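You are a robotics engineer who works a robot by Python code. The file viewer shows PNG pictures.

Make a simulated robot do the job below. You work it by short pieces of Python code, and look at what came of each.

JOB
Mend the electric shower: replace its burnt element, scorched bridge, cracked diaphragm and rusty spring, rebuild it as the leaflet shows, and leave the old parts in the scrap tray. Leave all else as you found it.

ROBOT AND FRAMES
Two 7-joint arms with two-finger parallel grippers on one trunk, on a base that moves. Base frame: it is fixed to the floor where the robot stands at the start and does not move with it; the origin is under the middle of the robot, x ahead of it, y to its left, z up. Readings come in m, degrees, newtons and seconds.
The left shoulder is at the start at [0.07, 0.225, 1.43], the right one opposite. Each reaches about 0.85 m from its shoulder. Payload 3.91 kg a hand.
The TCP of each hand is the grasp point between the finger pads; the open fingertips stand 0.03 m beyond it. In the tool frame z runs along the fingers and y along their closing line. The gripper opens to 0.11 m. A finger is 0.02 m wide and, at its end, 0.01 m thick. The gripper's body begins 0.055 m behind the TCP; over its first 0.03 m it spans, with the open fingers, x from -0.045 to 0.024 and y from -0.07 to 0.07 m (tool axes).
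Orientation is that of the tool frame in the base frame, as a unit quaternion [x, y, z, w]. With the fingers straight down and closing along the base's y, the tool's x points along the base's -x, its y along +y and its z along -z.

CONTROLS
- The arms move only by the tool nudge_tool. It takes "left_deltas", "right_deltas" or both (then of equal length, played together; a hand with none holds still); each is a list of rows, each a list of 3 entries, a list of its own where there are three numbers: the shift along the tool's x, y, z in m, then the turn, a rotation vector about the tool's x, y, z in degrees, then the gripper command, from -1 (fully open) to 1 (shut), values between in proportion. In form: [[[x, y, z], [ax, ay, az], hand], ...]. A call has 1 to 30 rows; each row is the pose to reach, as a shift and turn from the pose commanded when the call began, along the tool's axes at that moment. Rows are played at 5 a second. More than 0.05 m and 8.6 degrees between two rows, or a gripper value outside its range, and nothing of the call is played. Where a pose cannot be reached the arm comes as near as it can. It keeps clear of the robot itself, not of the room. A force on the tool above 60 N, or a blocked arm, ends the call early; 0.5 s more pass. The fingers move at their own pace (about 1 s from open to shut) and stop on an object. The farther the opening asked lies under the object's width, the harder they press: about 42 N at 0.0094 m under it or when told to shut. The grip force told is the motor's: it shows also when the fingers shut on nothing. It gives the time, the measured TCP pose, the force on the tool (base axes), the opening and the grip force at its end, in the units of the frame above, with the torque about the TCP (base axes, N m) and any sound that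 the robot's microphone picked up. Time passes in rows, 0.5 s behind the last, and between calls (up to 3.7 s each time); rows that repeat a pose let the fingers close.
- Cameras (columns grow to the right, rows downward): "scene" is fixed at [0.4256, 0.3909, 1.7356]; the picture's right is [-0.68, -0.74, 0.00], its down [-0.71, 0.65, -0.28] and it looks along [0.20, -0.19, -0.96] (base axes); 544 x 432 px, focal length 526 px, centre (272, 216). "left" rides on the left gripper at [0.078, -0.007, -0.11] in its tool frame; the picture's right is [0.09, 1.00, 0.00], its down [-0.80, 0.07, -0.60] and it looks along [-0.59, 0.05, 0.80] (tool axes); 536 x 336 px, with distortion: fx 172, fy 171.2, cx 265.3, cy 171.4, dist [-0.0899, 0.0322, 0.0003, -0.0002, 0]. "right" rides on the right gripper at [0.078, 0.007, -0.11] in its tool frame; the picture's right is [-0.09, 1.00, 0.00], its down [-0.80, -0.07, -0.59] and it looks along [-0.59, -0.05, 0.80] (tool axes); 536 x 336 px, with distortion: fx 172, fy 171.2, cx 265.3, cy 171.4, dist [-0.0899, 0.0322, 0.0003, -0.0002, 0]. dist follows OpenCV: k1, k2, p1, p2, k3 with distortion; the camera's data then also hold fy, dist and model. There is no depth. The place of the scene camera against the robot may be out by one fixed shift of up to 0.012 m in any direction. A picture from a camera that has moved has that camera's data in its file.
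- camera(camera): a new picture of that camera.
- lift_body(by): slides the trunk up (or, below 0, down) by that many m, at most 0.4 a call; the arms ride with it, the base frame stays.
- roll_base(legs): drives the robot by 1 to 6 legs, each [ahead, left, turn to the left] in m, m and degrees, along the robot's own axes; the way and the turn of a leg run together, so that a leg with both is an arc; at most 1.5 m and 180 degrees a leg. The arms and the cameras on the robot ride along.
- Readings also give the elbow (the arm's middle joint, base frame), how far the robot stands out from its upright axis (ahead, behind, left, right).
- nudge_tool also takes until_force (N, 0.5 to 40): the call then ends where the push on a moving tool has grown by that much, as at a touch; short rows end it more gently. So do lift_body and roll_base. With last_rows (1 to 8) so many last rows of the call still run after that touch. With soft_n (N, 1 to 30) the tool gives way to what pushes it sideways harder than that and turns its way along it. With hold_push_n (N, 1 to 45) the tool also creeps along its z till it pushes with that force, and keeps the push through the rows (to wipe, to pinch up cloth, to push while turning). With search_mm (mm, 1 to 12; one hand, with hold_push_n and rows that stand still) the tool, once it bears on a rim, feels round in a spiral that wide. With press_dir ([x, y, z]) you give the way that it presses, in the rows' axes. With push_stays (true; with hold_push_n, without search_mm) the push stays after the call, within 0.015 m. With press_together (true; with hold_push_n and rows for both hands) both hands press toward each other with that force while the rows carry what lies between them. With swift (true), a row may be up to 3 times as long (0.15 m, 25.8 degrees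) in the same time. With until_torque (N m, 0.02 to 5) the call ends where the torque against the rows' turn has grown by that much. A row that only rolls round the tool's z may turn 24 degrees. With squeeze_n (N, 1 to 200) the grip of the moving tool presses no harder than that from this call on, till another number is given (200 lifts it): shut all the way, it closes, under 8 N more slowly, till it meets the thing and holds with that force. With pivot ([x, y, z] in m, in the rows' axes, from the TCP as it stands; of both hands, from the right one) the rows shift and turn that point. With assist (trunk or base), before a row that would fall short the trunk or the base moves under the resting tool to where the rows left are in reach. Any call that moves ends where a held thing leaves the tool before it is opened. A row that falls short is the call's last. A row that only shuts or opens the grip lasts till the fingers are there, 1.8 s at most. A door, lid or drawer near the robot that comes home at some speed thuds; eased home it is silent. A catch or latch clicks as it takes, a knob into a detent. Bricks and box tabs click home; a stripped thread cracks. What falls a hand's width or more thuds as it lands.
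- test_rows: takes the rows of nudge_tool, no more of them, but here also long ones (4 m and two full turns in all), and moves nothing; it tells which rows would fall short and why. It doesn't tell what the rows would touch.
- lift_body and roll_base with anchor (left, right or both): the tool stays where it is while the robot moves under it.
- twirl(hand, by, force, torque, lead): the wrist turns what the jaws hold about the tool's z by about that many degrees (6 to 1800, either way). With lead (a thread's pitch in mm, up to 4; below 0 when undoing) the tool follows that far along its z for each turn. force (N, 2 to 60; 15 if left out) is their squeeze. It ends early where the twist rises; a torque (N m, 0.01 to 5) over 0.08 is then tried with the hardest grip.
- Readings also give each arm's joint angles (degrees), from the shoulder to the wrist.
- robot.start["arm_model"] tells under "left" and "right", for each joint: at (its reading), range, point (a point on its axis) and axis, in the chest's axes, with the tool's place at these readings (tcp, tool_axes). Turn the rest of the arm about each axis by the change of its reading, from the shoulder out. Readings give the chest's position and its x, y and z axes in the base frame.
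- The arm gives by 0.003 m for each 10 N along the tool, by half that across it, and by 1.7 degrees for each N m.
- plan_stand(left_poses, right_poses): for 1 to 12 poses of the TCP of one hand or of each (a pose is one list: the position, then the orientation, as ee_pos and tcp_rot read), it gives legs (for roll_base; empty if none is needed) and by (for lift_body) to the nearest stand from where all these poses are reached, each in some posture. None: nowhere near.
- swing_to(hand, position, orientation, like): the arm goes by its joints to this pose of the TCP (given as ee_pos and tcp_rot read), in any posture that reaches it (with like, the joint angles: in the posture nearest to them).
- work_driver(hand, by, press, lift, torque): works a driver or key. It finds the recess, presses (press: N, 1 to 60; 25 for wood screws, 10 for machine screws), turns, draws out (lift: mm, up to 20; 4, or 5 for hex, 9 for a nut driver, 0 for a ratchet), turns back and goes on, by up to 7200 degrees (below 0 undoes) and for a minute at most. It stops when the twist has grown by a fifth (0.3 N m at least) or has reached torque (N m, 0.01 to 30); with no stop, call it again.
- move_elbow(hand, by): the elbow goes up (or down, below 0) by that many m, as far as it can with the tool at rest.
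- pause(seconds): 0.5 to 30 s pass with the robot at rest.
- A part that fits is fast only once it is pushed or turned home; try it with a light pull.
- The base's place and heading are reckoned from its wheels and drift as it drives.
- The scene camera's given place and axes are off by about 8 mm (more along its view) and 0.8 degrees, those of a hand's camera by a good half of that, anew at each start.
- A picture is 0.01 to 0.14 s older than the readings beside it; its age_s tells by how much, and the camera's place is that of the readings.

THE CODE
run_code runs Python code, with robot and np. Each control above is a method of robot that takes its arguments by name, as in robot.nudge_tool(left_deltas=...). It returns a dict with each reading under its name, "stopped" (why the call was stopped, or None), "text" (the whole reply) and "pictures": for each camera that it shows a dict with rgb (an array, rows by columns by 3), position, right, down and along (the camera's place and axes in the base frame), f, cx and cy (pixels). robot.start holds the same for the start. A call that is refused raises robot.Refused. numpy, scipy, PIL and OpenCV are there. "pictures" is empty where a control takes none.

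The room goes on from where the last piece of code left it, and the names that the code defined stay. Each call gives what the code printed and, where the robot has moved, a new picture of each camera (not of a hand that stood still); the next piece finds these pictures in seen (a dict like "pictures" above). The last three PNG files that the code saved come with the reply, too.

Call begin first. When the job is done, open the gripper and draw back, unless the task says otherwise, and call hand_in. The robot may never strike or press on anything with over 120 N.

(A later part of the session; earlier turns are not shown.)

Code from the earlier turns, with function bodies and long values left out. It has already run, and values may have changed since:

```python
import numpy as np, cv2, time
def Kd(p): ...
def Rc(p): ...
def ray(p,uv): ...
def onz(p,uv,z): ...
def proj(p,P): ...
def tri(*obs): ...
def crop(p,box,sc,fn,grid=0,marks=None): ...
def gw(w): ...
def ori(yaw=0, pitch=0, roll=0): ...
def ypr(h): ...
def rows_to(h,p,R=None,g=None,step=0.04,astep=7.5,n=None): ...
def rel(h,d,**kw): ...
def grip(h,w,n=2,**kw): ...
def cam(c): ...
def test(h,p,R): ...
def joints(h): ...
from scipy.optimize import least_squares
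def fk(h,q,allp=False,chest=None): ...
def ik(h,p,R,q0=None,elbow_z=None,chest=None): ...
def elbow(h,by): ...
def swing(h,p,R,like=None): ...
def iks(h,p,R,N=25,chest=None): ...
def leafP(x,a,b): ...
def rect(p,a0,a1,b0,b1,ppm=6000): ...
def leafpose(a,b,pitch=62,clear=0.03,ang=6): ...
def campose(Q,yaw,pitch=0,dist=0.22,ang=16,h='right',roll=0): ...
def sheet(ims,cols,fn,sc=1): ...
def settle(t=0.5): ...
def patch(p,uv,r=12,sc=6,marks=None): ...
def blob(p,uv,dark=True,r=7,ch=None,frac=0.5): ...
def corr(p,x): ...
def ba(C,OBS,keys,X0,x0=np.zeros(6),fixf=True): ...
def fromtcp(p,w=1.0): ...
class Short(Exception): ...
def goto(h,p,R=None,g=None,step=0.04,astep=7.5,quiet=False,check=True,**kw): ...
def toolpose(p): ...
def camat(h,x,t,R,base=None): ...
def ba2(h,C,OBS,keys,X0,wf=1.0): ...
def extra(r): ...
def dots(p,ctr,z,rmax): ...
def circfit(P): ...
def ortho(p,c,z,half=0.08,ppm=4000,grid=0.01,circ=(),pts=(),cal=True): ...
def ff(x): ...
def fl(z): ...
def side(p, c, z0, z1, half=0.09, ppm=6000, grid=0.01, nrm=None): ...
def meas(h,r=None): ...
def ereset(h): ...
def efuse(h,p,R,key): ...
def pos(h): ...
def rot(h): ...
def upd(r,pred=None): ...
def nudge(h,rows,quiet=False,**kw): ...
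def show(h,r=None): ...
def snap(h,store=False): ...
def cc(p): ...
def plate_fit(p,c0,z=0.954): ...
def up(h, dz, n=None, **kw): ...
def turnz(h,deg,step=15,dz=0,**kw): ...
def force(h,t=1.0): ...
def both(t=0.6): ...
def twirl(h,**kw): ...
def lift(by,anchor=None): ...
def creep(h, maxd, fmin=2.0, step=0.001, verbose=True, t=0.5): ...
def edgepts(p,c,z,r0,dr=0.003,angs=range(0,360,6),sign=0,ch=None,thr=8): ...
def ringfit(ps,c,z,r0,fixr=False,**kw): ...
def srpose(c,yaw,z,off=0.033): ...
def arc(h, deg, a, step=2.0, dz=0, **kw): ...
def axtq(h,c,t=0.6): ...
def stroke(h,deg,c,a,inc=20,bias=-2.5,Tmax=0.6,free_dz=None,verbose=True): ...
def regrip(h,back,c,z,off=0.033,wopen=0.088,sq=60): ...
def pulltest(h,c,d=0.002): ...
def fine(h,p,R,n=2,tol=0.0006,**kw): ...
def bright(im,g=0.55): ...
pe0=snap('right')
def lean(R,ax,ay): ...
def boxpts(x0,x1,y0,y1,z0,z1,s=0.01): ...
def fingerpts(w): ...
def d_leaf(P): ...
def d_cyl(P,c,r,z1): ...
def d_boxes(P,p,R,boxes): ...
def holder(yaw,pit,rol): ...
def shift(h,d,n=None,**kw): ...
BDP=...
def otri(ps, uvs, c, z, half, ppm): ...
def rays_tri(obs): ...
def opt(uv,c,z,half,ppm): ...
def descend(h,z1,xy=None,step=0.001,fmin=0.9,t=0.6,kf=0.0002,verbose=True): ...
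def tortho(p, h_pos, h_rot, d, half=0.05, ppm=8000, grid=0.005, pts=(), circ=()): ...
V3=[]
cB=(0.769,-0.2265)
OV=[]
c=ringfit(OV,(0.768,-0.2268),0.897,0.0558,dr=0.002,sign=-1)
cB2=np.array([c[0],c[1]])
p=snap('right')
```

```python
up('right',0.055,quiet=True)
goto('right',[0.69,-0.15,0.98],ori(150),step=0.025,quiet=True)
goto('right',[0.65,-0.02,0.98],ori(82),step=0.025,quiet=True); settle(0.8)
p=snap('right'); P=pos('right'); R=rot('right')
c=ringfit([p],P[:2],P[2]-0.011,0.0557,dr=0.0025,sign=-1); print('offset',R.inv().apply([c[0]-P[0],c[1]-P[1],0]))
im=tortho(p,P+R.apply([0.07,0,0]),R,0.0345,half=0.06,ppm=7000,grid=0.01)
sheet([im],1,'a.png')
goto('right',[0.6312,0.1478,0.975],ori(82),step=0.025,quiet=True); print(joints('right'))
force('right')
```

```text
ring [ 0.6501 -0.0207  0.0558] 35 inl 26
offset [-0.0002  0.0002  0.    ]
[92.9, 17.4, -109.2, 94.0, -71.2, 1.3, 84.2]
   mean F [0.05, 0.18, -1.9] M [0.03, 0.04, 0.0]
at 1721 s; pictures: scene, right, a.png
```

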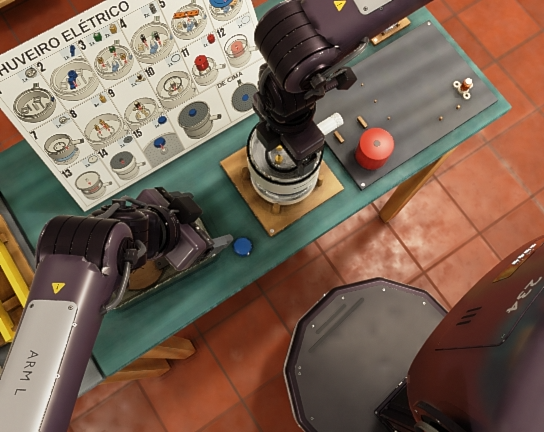

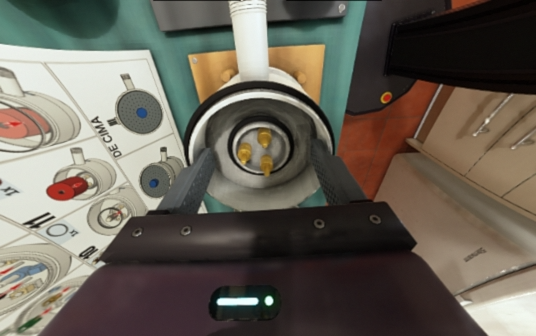

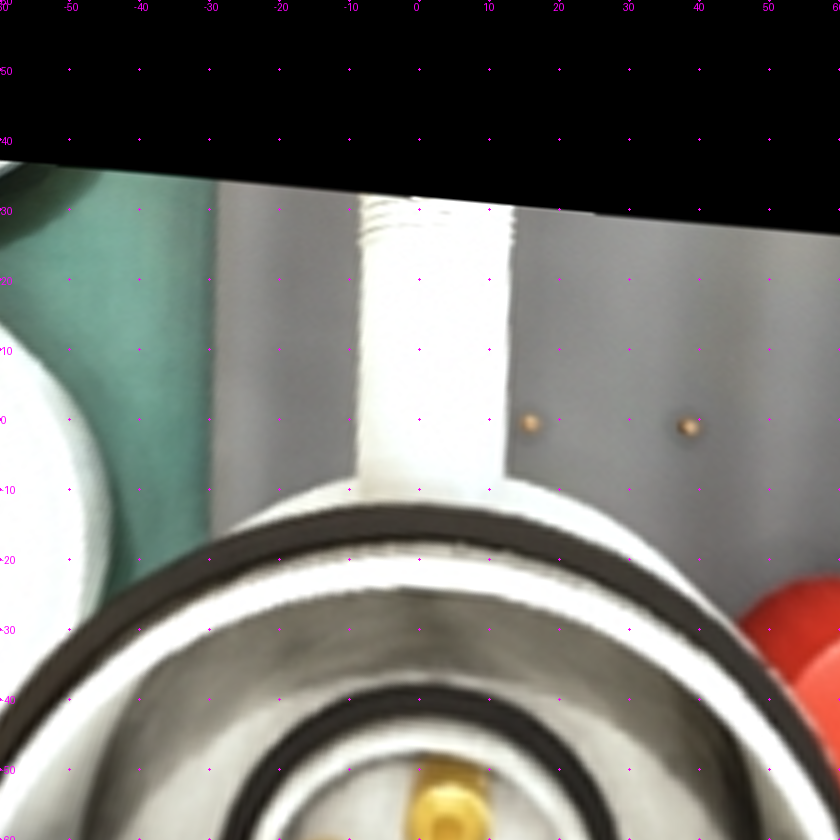

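```python
CP=np.array([0.6312,0.1477])
fine('right',[*CP,0.958],ori(83.3),tol=0.0004)
goto('left',[0.635,0.31,0.93],ori(-90,28),quiet=True)
fine('right',[*CP,0.945],ori(83.3),tol=0.0003,n=3); force('right'); pb=snap('right'); pl=snap('left')
sheet([bright(side(pl,CP,0.83,0.94,half=0.08,ppm=7000,grid=0.005),1.0)],1,'b.png')
```

```text
r p [0.6312 0.1478 0.9578] ypr [83.3 -0.  -0.1] F [-0.6, 0.0, -2.1] M [-0.01, 0.01, -0.01] w 0.0858 gf 0.0
r p [0.631  0.1475 0.9449] ypr [83.3 -0.  -0. ] F [-0.1, -0.4, -1.3] M [0.0, -0.02, -0.02] w 0.0858 gf 0.1
   mean F [0.08, -0.15, -1.69] M [0.02, -0.02, -0.02]
at 1731 s; pictures: scene, right, left, b.png
```

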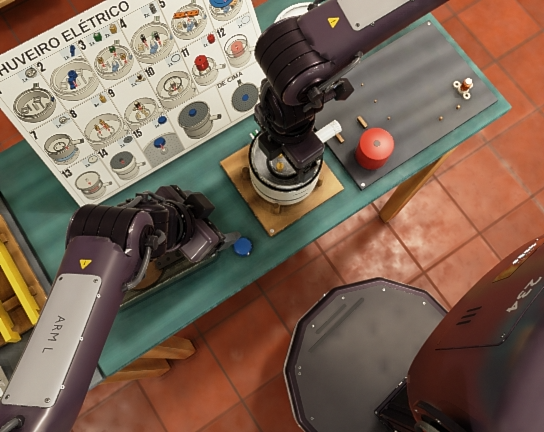

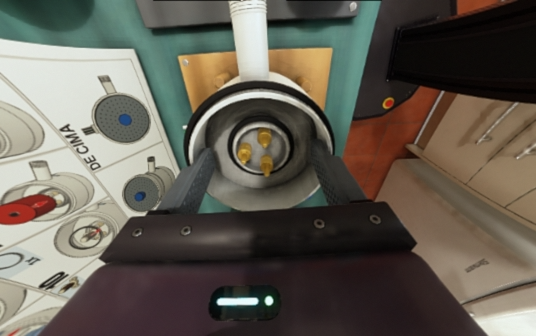

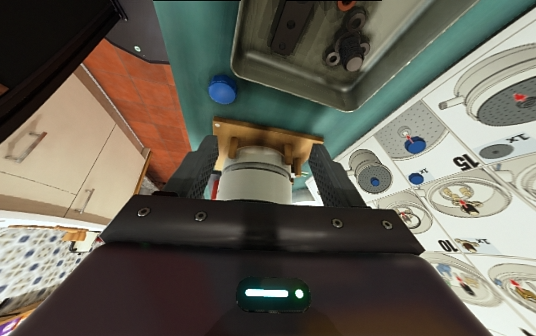

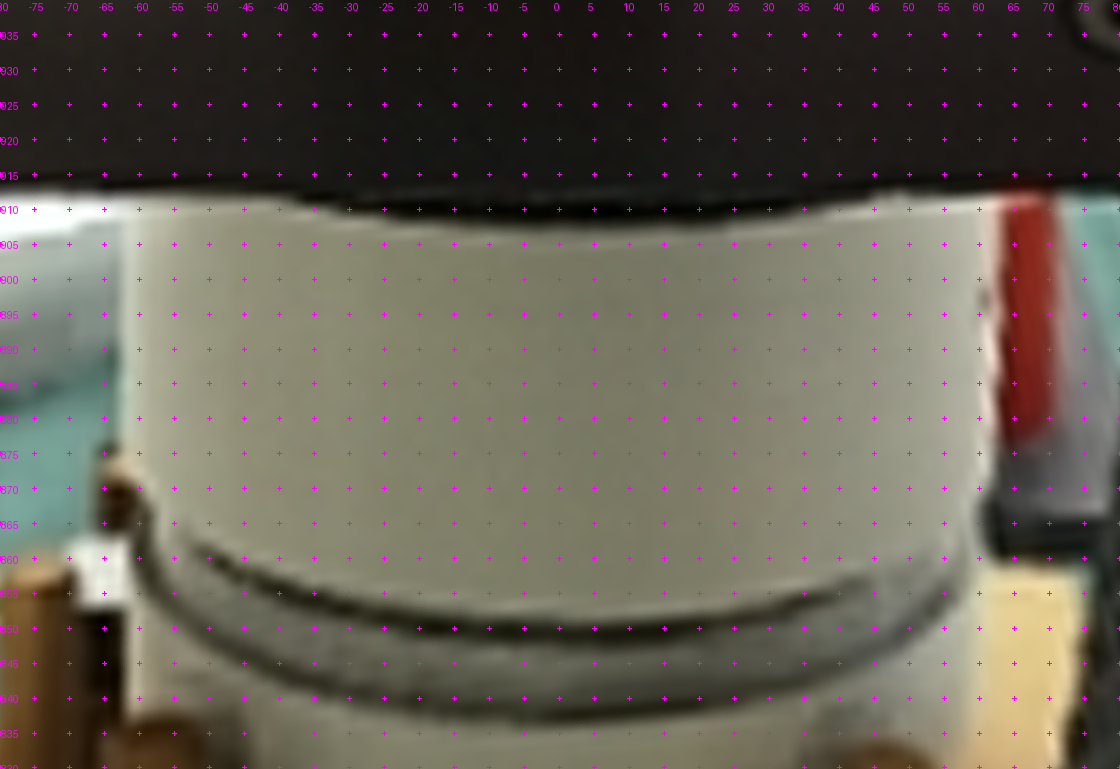

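```python
print(descend('right',0.932,xy=(0.6318,0.1477),step=0.001,fmin=1.0))
pl=snap('left')
sheet([bright(side(pl,CP,0.83,0.94,half=0.08,ppm=7000,grid=0.005),1.0)],1,'b.png')
```

```text
[0.6303 0.1489 0.9448] [-0.43  0.12 -2.09] [0.02, 0.01, -0.03]
   [0.6305 0.1478 0.9433] [-0.02  0.06 -2.07] [0.03, -0.01, 0.0]
   [0.6312 0.1481 0.9423] [ 0.    0.01 -1.56] [-0.01, 0.02, -0.02]
   [0.6315 0.1478 0.9411] [-0.12 -0.19 -2.12] [0.02, 0.03, -0.01]
   [0.6317 0.1477 0.9397] [-0.28 -0.02 -1.67] [-0.03, 0.04, 0.01]
   [0.6316 0.1478 0.9387] [-0.51  0.13 -2.1 ] [-0.05, 0.01, -0.01]
   [0.6315 0.1478 0.9376] [-0.15  0.06 -2.04] [0.01, -0.03, 0.0]
   [0.6315 0.1476 0.9365] [ 0.24  0.15 -1.37] [0.04, -0.01, -0.01]
   [0.6316 0.1476 0.9357] [-0.1  -0.01 -1.98] [-0.03, -0.01, -0.01]
   [0.6315 0.1478 0.9345] [ 0.1  -0.46 -1.77] [0.0, 0.0, -0.07]
   [0.6315 0.1479 0.9334] [-0.08  0.11  0.78] [-0.02, 0.19, 0.04]
   [0.6315 0.1479 0.9325] [0.36 0.69 1.34] [0.02, 0.18, -0.04]
   check [0.1  0.52 1.73]
True
at 1753 s; pictures: scene, right, b.png
```

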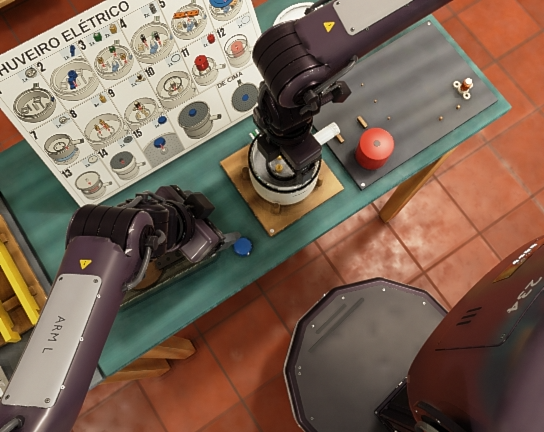

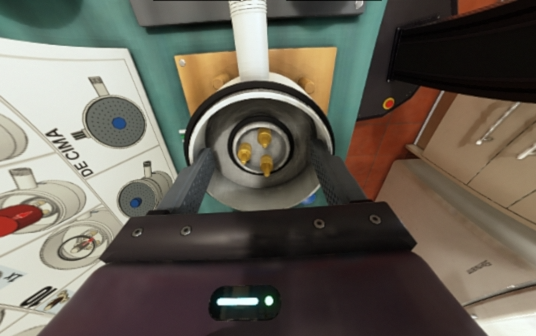

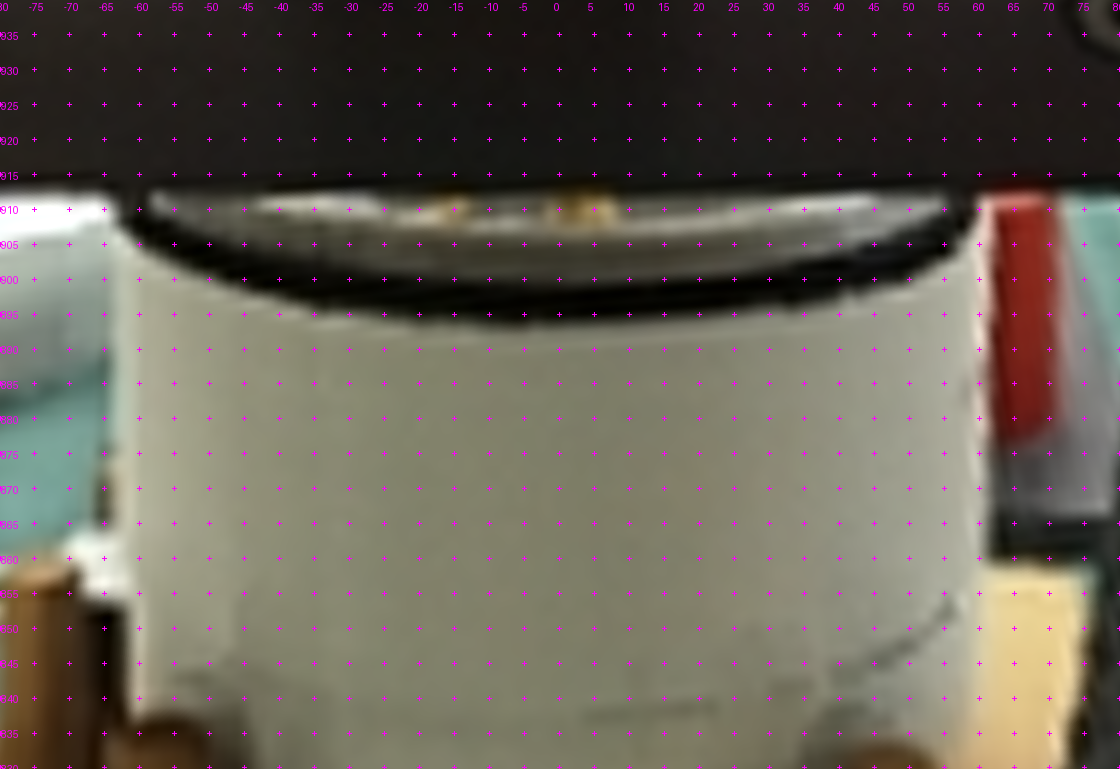

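```python
def snd(r):
    t=r.get('text','')
    return [l for l in t.split('\n') if any(k in l.lower() for k in ('sound','heard','click','pop','thud','crack'))]
for i in range(16):
    r=up('right',-0.0005,n=1,quiet=True); s=snd(r); r=settle(0.5); s+=snd(r); F=np.array(r['right_mean force'])
    print(pos('right'),F,r['right_moment'],s)
    if F[2]>22: break
```

```text
[0.6315 0.1478 0.9323] [-0.22 -0.4   1.45] [0.08, 0.15, 0.05] []
   >> heard: snap
[0.6314 0.1476 0.9319] [-1.94 -1.55  4.05] [0.12, 0.3, 0.03] ['heard: snap']
[0.6314 0.1476 0.9315] [-1.48 -1.15  4.03] [0.09, 0.27, 0.02] []
[0.6314 0.1476 0.931 ] [-1.79 -1.07  4.11] [0.12, 0.31, 0.01] []
[0.6314 0.1475 0.9308] [-1.41 -1.01  3.64] [0.1, 0.33, 0.01] []
[0.6315 0.1476 0.9304] [-1.83 -0.6   6.41] [0.16, 0.35, -0.02] []
[0.6315 0.1476 0.9299] [-1.65 -0.93  6.48] [0.09, 0.4, 0.02] []
[0.6316 0.1476 0.9297] [-1.74 -0.99  6.42] [0.08, 0.37, 0.0] []
[0.6324 0.1481 0.9316] [-0.81 -1.32  7.06] [0.07, 0.36, -0.03] []
[0.6324 0.1481 0.9311] [-1.   -2.03  8.68] [0.08, 0.39, 0.02] []
[0.6325 0.1481 0.9309] [-1.4  -2.21 11.3 ] [0.09, 0.4, -0.05] []
[0.6325 0.1481 0.9304] [-1.55 -2.02 11.11] [-0.01, 0.4, -0.02] []
[0.6325 0.1482 0.9304] [-0.73 -1.82 11.17] [0.04, 0.41, -0.06] []
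[0.6325 0.1482 0.9303] [-1.56 -2.01 13.9 ] [0.05, 0.38, -0.07] []
[0.6325 0.1482 0.9301] [-1.15 -1.45 15.76] [0.05, 0.44, -0.07] []
[0.6325 0.1482 0.9296] [-1.03 -1.37 15.41] [0.05, 0.4, -0.05] []
at 1773 s; pictures: scene
```

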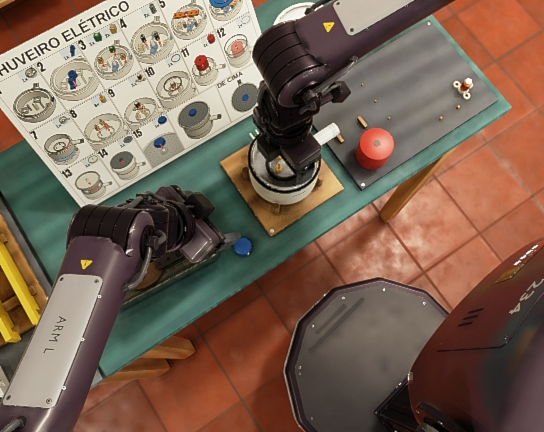

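```python
for i in range(9):
    r=up('right',0.001,n=1,quiet=True); r=settle(0.7); F=np.array(r['right_mean force'])
    print(pos('right'),F,r['right_moment'])
force('right',2.0)
pl=snap('left')
sheet([bright(side(pl,CP,0.80,0.92,half=0.08,ppm=7000,grid=0.005),1.0)],1,'b.png')
```

```text
[0.6326 0.1482 0.9308] [-1.72 -2.08 13.16] [0.02, 0.39, -0.1]
[0.6326 0.1483 0.9317] [-1.46 -1.9  11.31] [0.04, 0.4, -0.11]
[0.6326 0.1483 0.9327] [-1.29 -1.3   8.85] [0.04, 0.34, -0.12]
[0.6326 0.1483 0.9334] [-0.16 -2.06  6.8 ] [0.03, 0.33, -0.05]
[0.6327 0.1484 0.9317] [-0.68 -0.86  3.92] [0.02, 0.28, -0.06]
[0.6327 0.1484 0.9327] [-0.6  -0.59  2.06] [0.04, 0.26, -0.1]
[0.6327 0.1484 0.9337] [-0.7  -0.61  2.24] [0.04, 0.25, -0.11]
[0.6327 0.1483 0.9317] [-2.15  0.64 -1.94] [0.06, 0.18, -0.09]
[0.6327 0.1483 0.9324] [-1.6   0.41 -4.28] [0.05, 0.18, -0.1]
   mean F [-1.37, -0.1, -4.06] M [0.02, 0.15, -0.12]
at 1791 s; pictures: scene, b.png
```

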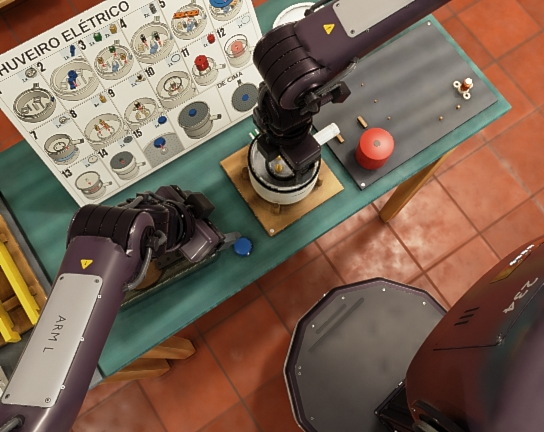

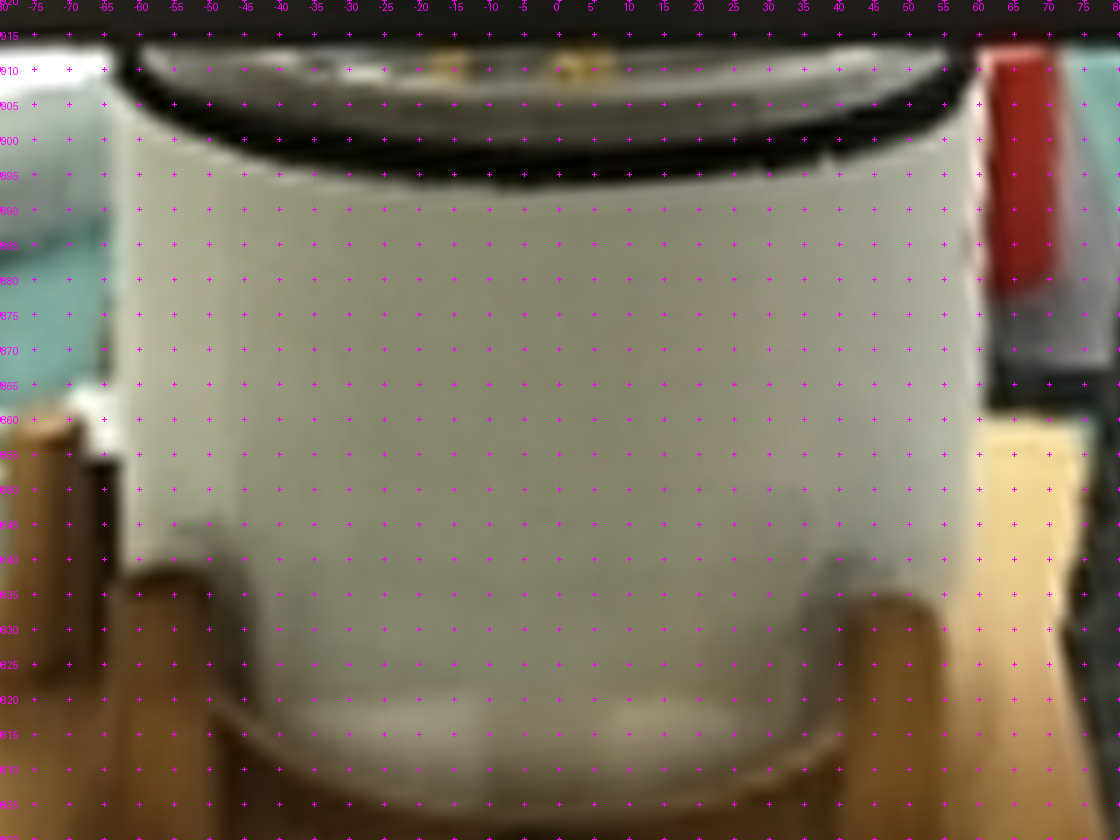

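```python
print(descend('right',0.925,step=0.0007,fmin=0.3))
grip('right',0.07,n=3); ereset('right'); force('right')
up('right',0.04,quiet=True)
goto('left',[0.63,0.33,0.98],ori(-90,30),quiet=True)
V4=[]
for yaw in (82.4,130,172.4,230):
    goto('right',[0.6315,0.1475,0.968],ori(yaw),g=gw(0.1),quiet=True); settle(0.8); V4.append(snap('right')); print(joints('right'))
sheet([bright(ortho(p,(0.6315,0.1475),0.916,half=0.07,ppm=5000),1.0) for p in V4],2,'a.png')
c=ringfit(V4,(0.6315,0.1478),0.9225,0.0557,dr=0.0025,sign=-1); print(c)
```

```text
[0.6326 0.1484 0.9316] [-0.11  0.97 -1.25] [0.08, 0.08, -0.15]
   [0.6326 0.1486 0.9309] [-0.86  0.42 -1.01] [0.03, 0.17, -0.12]
   [0.6328 0.1486 0.9329] [-2.37 -1.27 -0.85] [-0.04, 0.22, -0.13]
   [0.6325 0.1484 0.9324] [-1.38 -0.84 -1.42] [-0.02, 0.23, -0.15]
   [0.6322 0.1482 0.9317] [-1.13 -0.94  1.66] [0.01, 0.2, -0.16]
   check [-0.89 -0.75  1.96]
True
r p [0.6326 0.1482 0.9317] ypr [83.2 -0.2  0.3] F [-0.4, -0.4, 0.4] M [0.0, -0.01, 0.02] w 0.0697 gf 0.1
   mean F [0.3, 0.34, -0.1] M [0.01, -0.05, -0.03]
[93.7, 17.3, -110.1, 94.3, -70.5, 2.2, 84.6]
[98.4, 15.5, -116.6, 95.6, -64.7, 5.4, 39.6]
[102.9, 12.8, -122.8, 96.3, -58.7, 9.1, 0.2]
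[107.8, 10.1, -128.6, 97.6, -52.6, 12.6, -54.2]
   ring [0.6332 0.1479 0.0554] 60 inl 58
   ring [0.6328 0.1476 0.0557] 60 inl 56
   ring [0.6329 0.1485 0.0558] 60 inl 53
   ring [0.6325 0.1487 0.0556] 60 inl 52
[0.6328 0.1482 0.0556]
at 1817 s; pictures: scene, right, left, a.png
```

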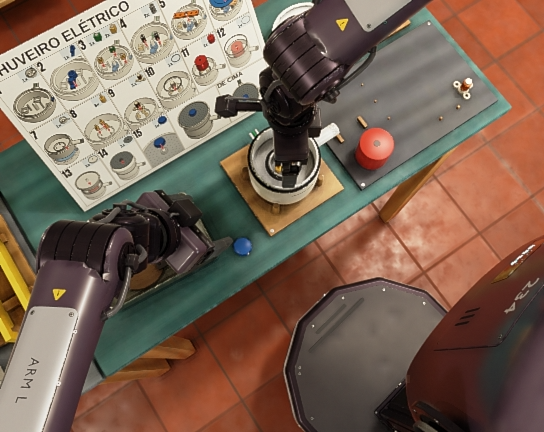

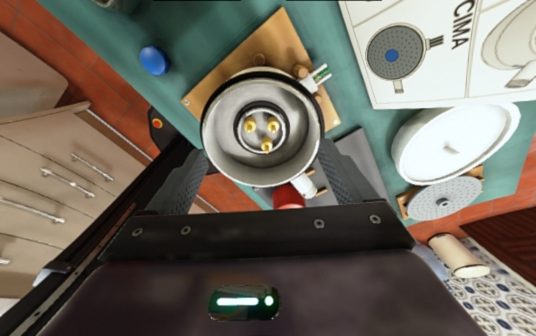

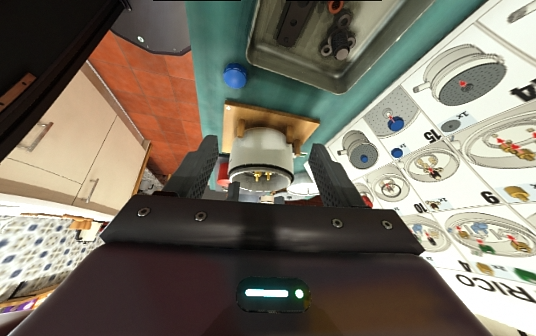

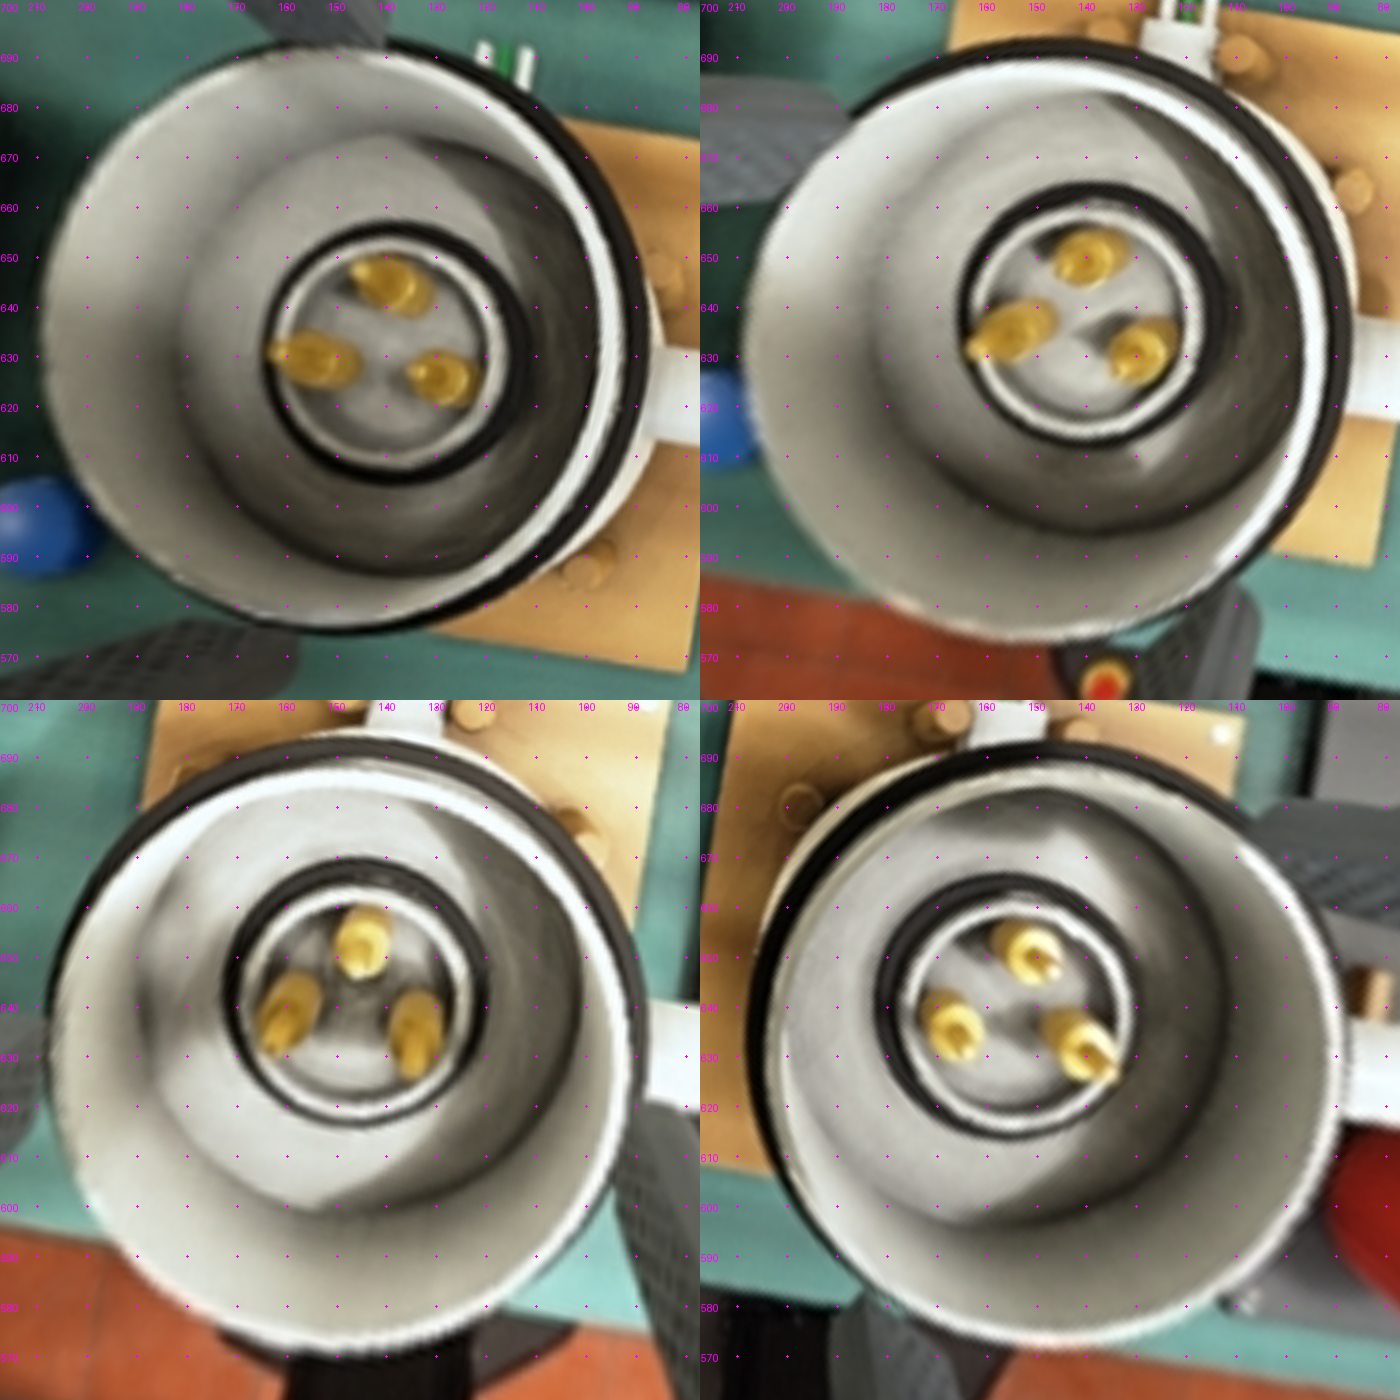

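```python
CS=np.array([0.6328,0.1482])
sheet([bright(ortho(p,CS,0.916,half=0.025,ppm=14000,grid=0.005),1.0) for p in V4],2,'a.png')
crop(pe0,(200,90,330,200),8,'b.png')
```

```text
at 1817 s; pictures: a.png, b.png
```

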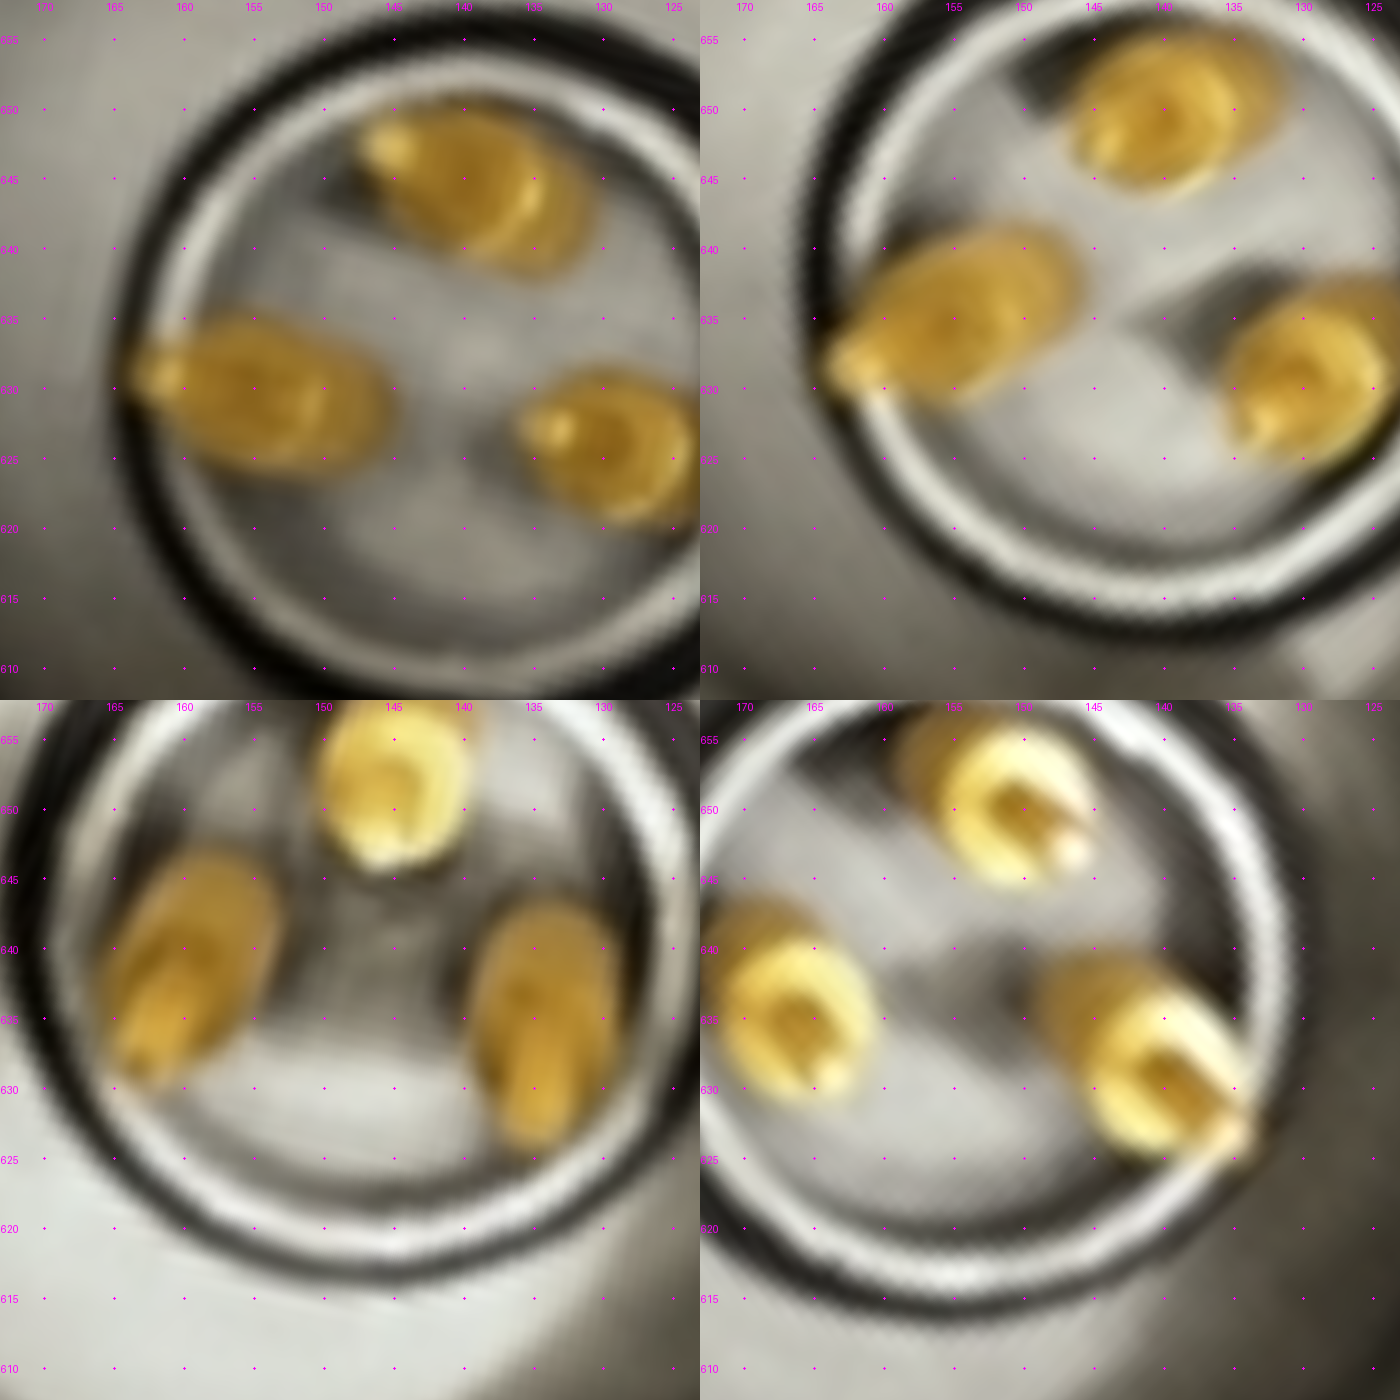

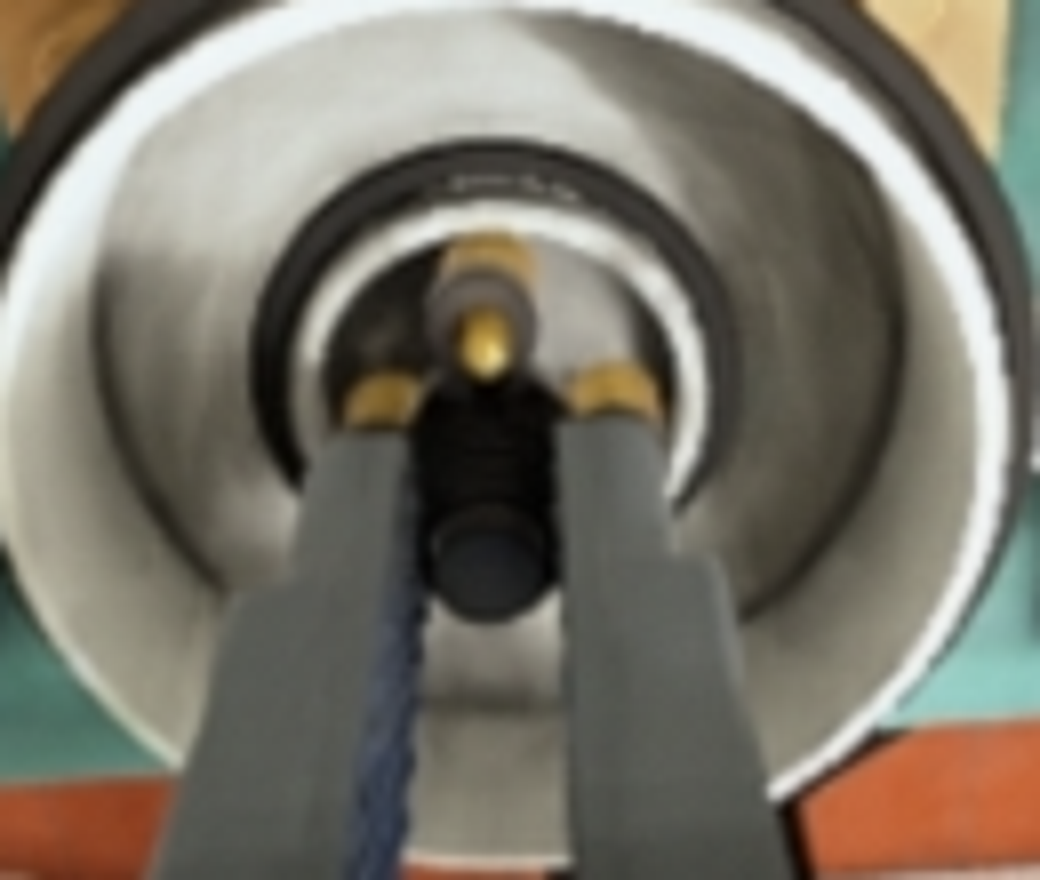

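```python
PT={}
for nm,uv in dict(m=[(388,146),(400,148),(385,151),(373,150)],p=[(157,377),(153,368),(143,372),(132,375)],n=[(545,428),(558,424),(540,425),(533,435)]).items():
    X,e=otri(V4,uv,CS,0.916,0.025,14000); PT[nm]=X; d=X[:2]-CS; print(nm,X,e,np.hypot(*d),np.degrees(np.arctan2(d[1],d[0])))
up('right',0.015,quiet=True)
goto('right',[0.58,0.0,0.98],ori(171),quiet=True)
ce=(0.523,-0.22)
goto('right',[*ce,0.96],ori(140),g=gw(0.06),quiet=True)
EV=[]
for yaw in (171,125,80,30):
    goto('right',[*ce,0.915],ori(yaw),quiet=True); settle(0.8); EV.append(snap('right')); print(joints('right'))
sheet([bright(ortho(p,ce,0.832,half=0.035,ppm=10000,grid=0.005),1.0) for p in EV],2,'a.png')
```

```text
m [0.647  0.1458 0.915 ] [0.0006 0.0006 0.0004 0.0005] 0.014420857221165834 -9.7533519293201
p [0.6308 0.1632 0.9144] [0.0004 0.0003 0.0003 0.0004] 0.015147979152331896 97.62103167335808
n [0.6269 0.1345 0.9149] [0.0005 0.0007 0.0002 0.0006] 0.014937210239240549 -113.20272023593328
[97.5, 83.7, -126.0, 110.7, -63.0, -9.0, -56.5]
[93.3, 84.5, -121.8, 111.3, -62.8, -9.9, -10.8]
[89.6, 84.8, -117.6, 111.4, -63.4, -10.2, 34.1]
[86.9, 84.3, -115.2, 110.3, -63.4, -9.7, 83.5]
at 1835 s; pictures: scene, right, a.png
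```

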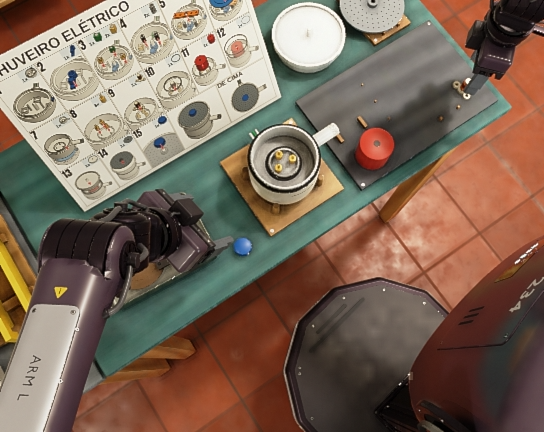

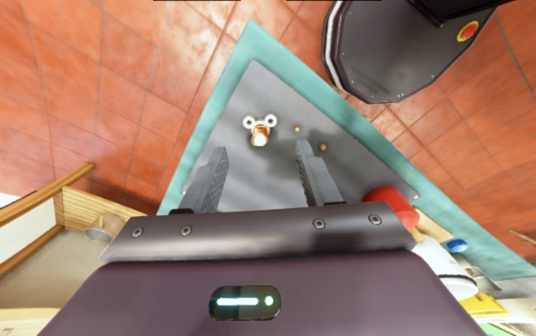

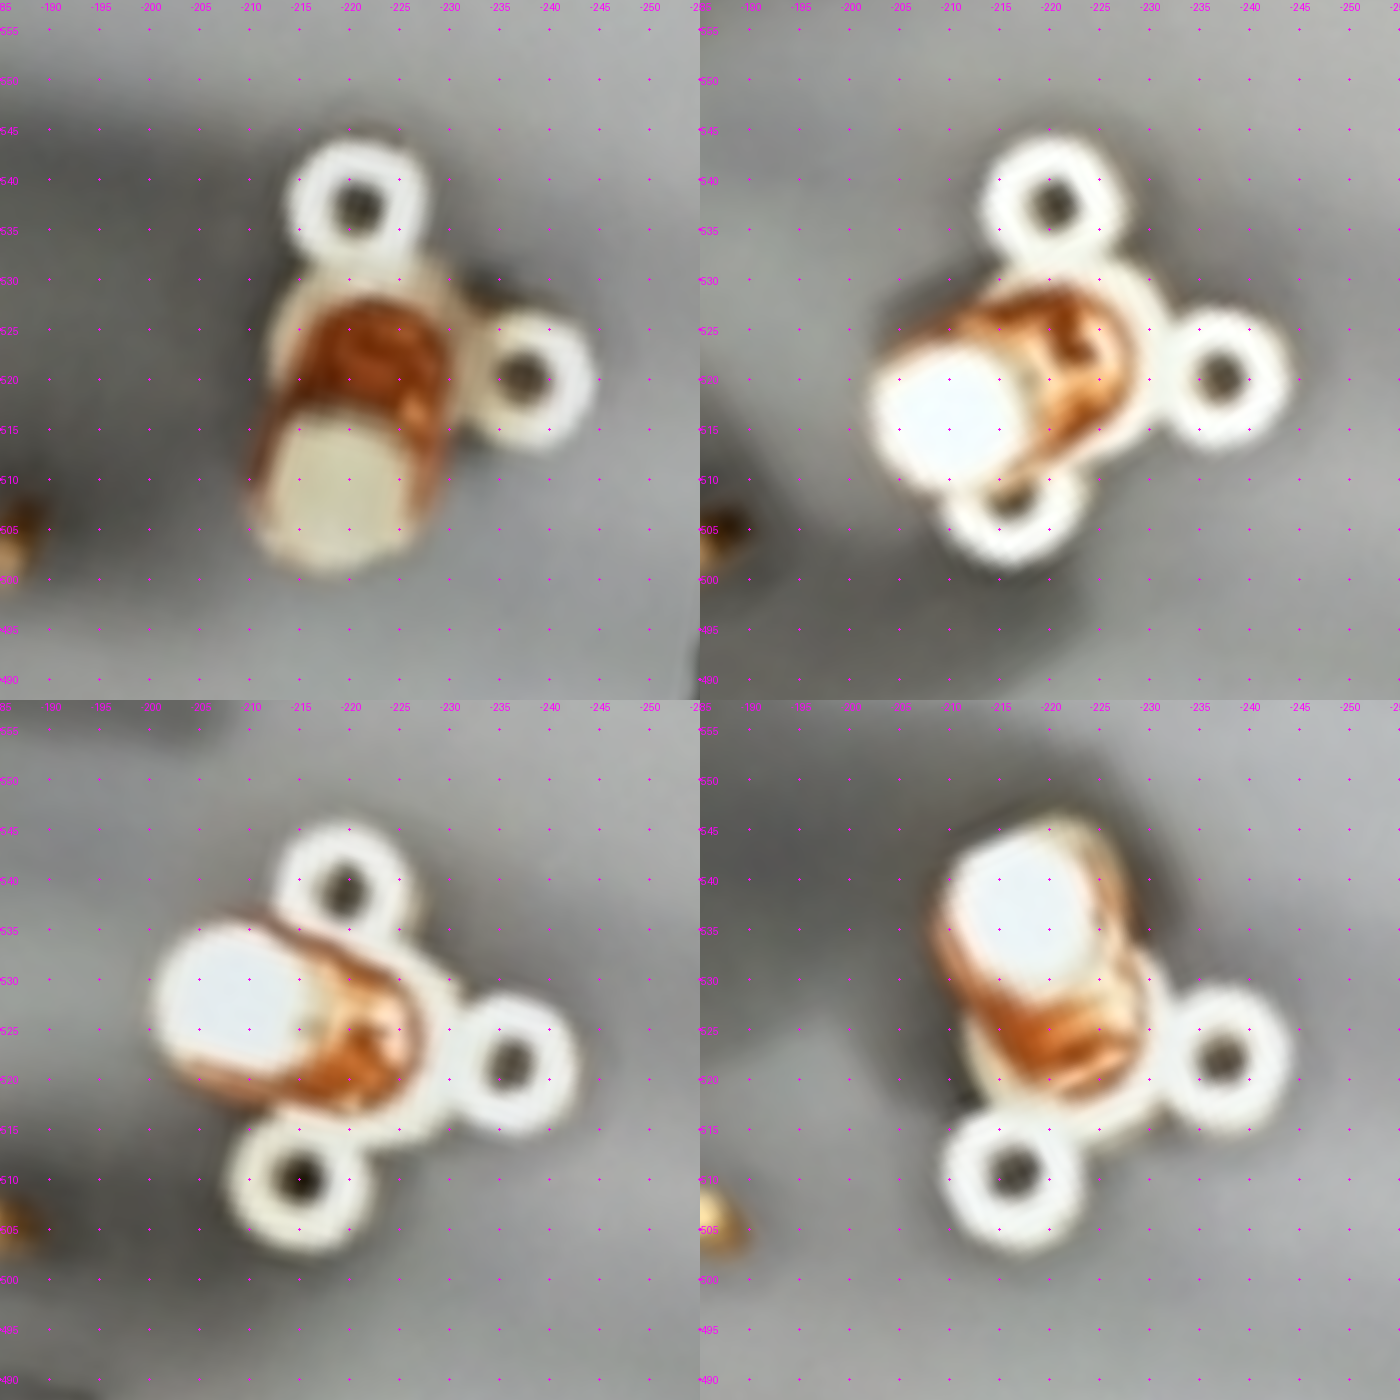

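```python
E={}
for nm,uv in dict(p=[(358,207),(354,205),(344,191),None],m=[(523,378),(522,377),(512,367),(522,361)],n=[None,None,(300,479),(314,473)],top=[(340,495),(248,417),(227,299),(320,216)]).items():
    X,e=otri(EV,uv,ce,0.832,0.035,10000); E[nm]=X; print(nm,X,e)
def fit3(P,angs,r=0.015):
    P=np.array(P)[:,:2]
    s=least_squares(lambda x:(P-(x[:2]+r*np.stack([np.cos(np.radians(x[2]+np.array(angs))),np.sin(np.radians(x[2]+np.array(angs)))],1))).ravel(),[*P.mean(0),np.degrees(np.arctan2(*(P[0]-P[1:].mean(0))[::-1]))],x_scale=[0.001,0.001,4])
    return s.x,s.fun
xe,res=fit3([E['m'],E['p'],E['n']],[0,105,-105]); print(xe,res)
xp,res=fit3([PT['m'],PT['p'],PT['n']],[0,105,-105]); print(xp,res)
```

```text
p [ 0.5381 -0.2211  0.8351] [0.0002 0.0005 0.0005]
m [ 0.521  -0.2374  0.8343] [0.0002 0.0005 0.0004 0.    ]
n [ 0.5097 -0.2169  0.836 ] [0.0003 0.0003]
top [ 0.5231 -0.2224  0.8622] [0.0006 0.0002 0.0008 0.0004]
[  0.5233  -0.2228 -98.6462] [-0.      0.0002 -0.0001 -0.      0.0001 -0.0002]
[ 0.6325  0.1482 -8.3783] [-0.0003 -0.0002  0.      0.0001  0.0003  0.0001]
at 1835 s; pictures: none, as the robot has not moved
```

```python
ce2=np.array([0.5232,-0.2226])
goto('right',[*ce2,0.915],ori(81.4),g=gw(0.03),quiet=True)
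fine('right',[*ce2,0.895],ori(81.4))
fine('right',[*ce2,0.877],ori(81.4),tol=0.0003,n=3); force('right',0.6)
pe1=snap('right'); Pe1=(pos('right').copy(),rot('right'))
grip('right',0.0,n=5,squeeze_n=20); force('right'); EG=pos('right').copy()
up('right',0.01,quiet=True); force('right')
up('right',0.04,quiet=True); settle(0.8)
pe2=snap('right'); Pe2=(pos('right').copy(),rot('right'))
EP=[(0.015*np.cos(np.radians(a)),0.015*np.sin(np.radians(a))) for a in (0,105,-105)]
sheet([tortho(pe1,*Pe1,0.0415,half=0.03,ppm=12000,pts=EP),tortho(pe2,*Pe2,0.0415,half=0.03,ppm=12000,pts=EP)],2,'a.png')
```

```text
r p [ 0.5233 -0.2222  0.8951] ypr [81.4 -0.  -0. ] F [1.0, 0.8, 0.4] M [-0.01, 0.02, 0.04] w 0.0297 gf 0.0
r p [ 0.5232 -0.2227  0.8772] ypr [81.4 -0.  -0. ] F [0.2, 0.2, -0.1] M [-0.05, 0.02, -0.02] w 0.0297 gf 0.1
   mean F [0.12, -0.04, 0.17] M [0.01, 0.0, 0.0]
r p [ 0.5232 -0.2228  0.8774] ypr [81.4 -0.1  0. ] F [0.4, -0.4, -0.2] M [0.01, 0.03, 0.01] w 0.0148 gf 17.4
   mean F [-0.23, 0.08, -0.07] M [-0.01, -0.03, 0.02]
   mean F [0.23, -0.03, -0.16] M [-0.02, -0.01, -0.04]
at 1851 s; pictures: scene, right, a.png
```

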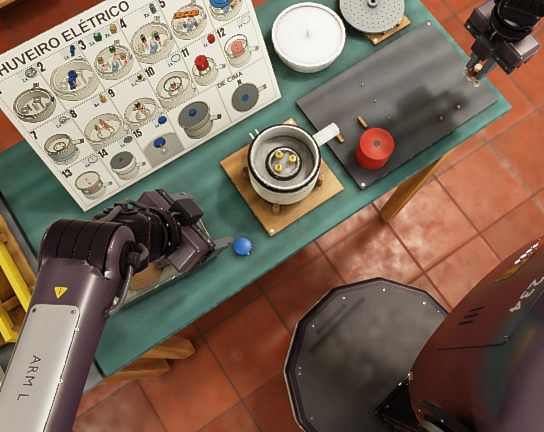

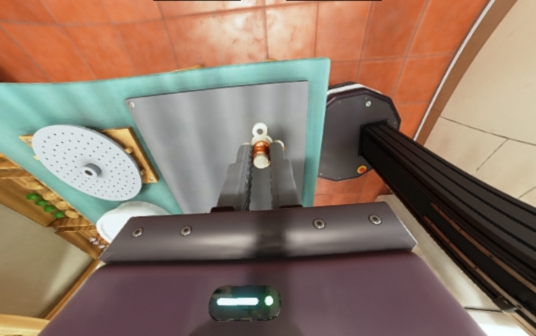

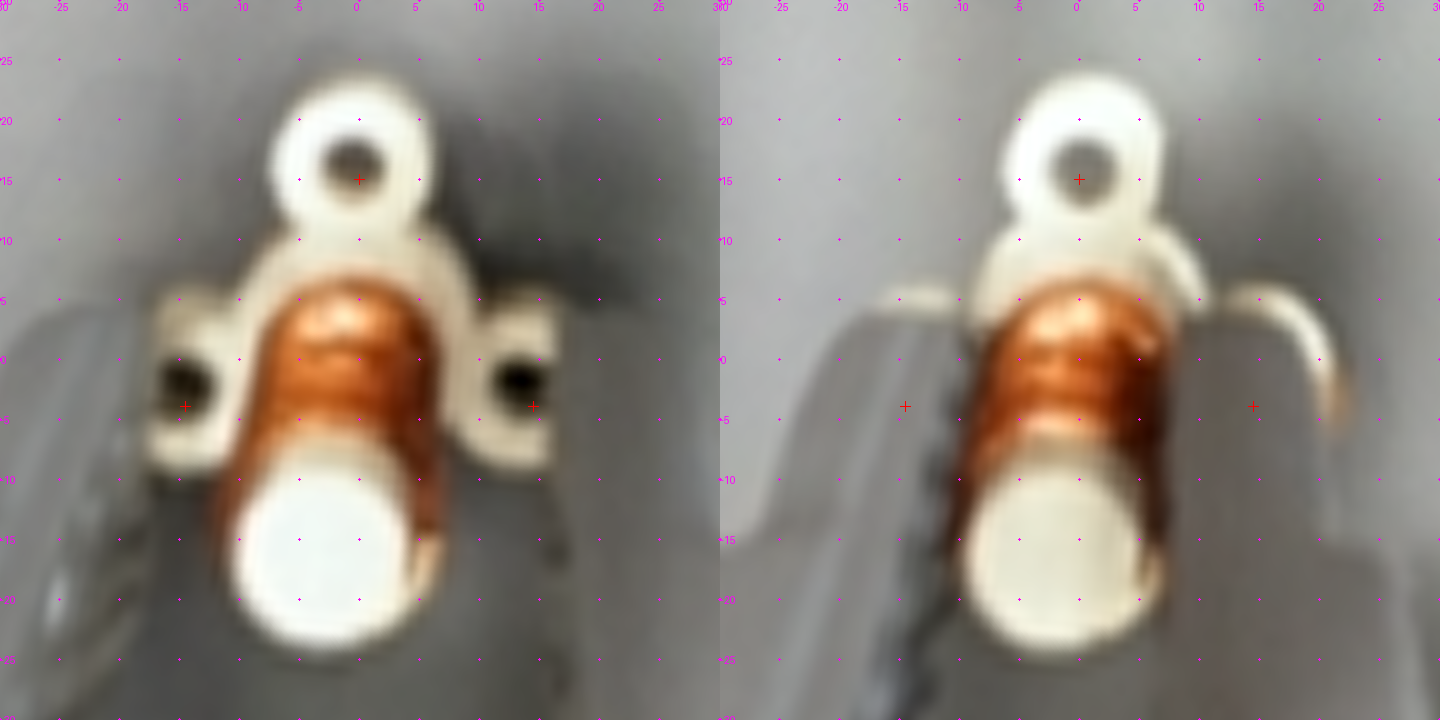

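```python
goto('right',[0.55,-0.15,0.985],ori(130),quiet=True)
goto('right',[0.60,0.05,0.985],ori(171.6),quiet=True)
CE=np.array([0.6326,0.1484])
goto('right',[*CE,0.985],ori(171.6),quiet=True)
fine('right',[*CE,0.975],ori(171.6),tol=0.0004); settle(0.8); pa=snap('right'); Pa=(pos('right').copy(),rot('right'))
goto('left',[0.635,0.30,1.0],ori(-90,18),quiet=True)
fine('right',[*CE,0.966],ori(171.6),tol=0.0003,n=3); force('right'); pb=snap('right'); pl=snap('left')
sheet([tortho(pa,*Pa,Pa[0][2]-0.915,half=0.03,ppm=12000,pts=EP),tortho(pb,pos('right'),rot('right'),pos('right')[2]-0.915,half=0.03,ppm=12000,pts=EP)],2,'a.png')
sheet([bright(side(pl,CE,0.89,0.96,half=0.04,ppm=11000,grid=0.005),0.8)],1,'b.png')
```

```text
r p [0.6326 0.1481 0.9748] ypr [171.7  -0.   -0. ] F [0.3, 0.1, -0.1] M [0.02, -0.01, -0.01] w 0.0148 gf 17.6
r p [0.6326 0.1484 0.966 ] ypr [171.6  -0.   -0. ] F [-0.4, 0.1, -0.1] M [0.0, -0.02, -0.01] w 0.0148 gf 17.4
   mean F [-0.01, 0.05, -0.28] M [-0.01, -0.02, 0.02]
at 1862 s; pictures: scene, right, left, a.png, b.png
```

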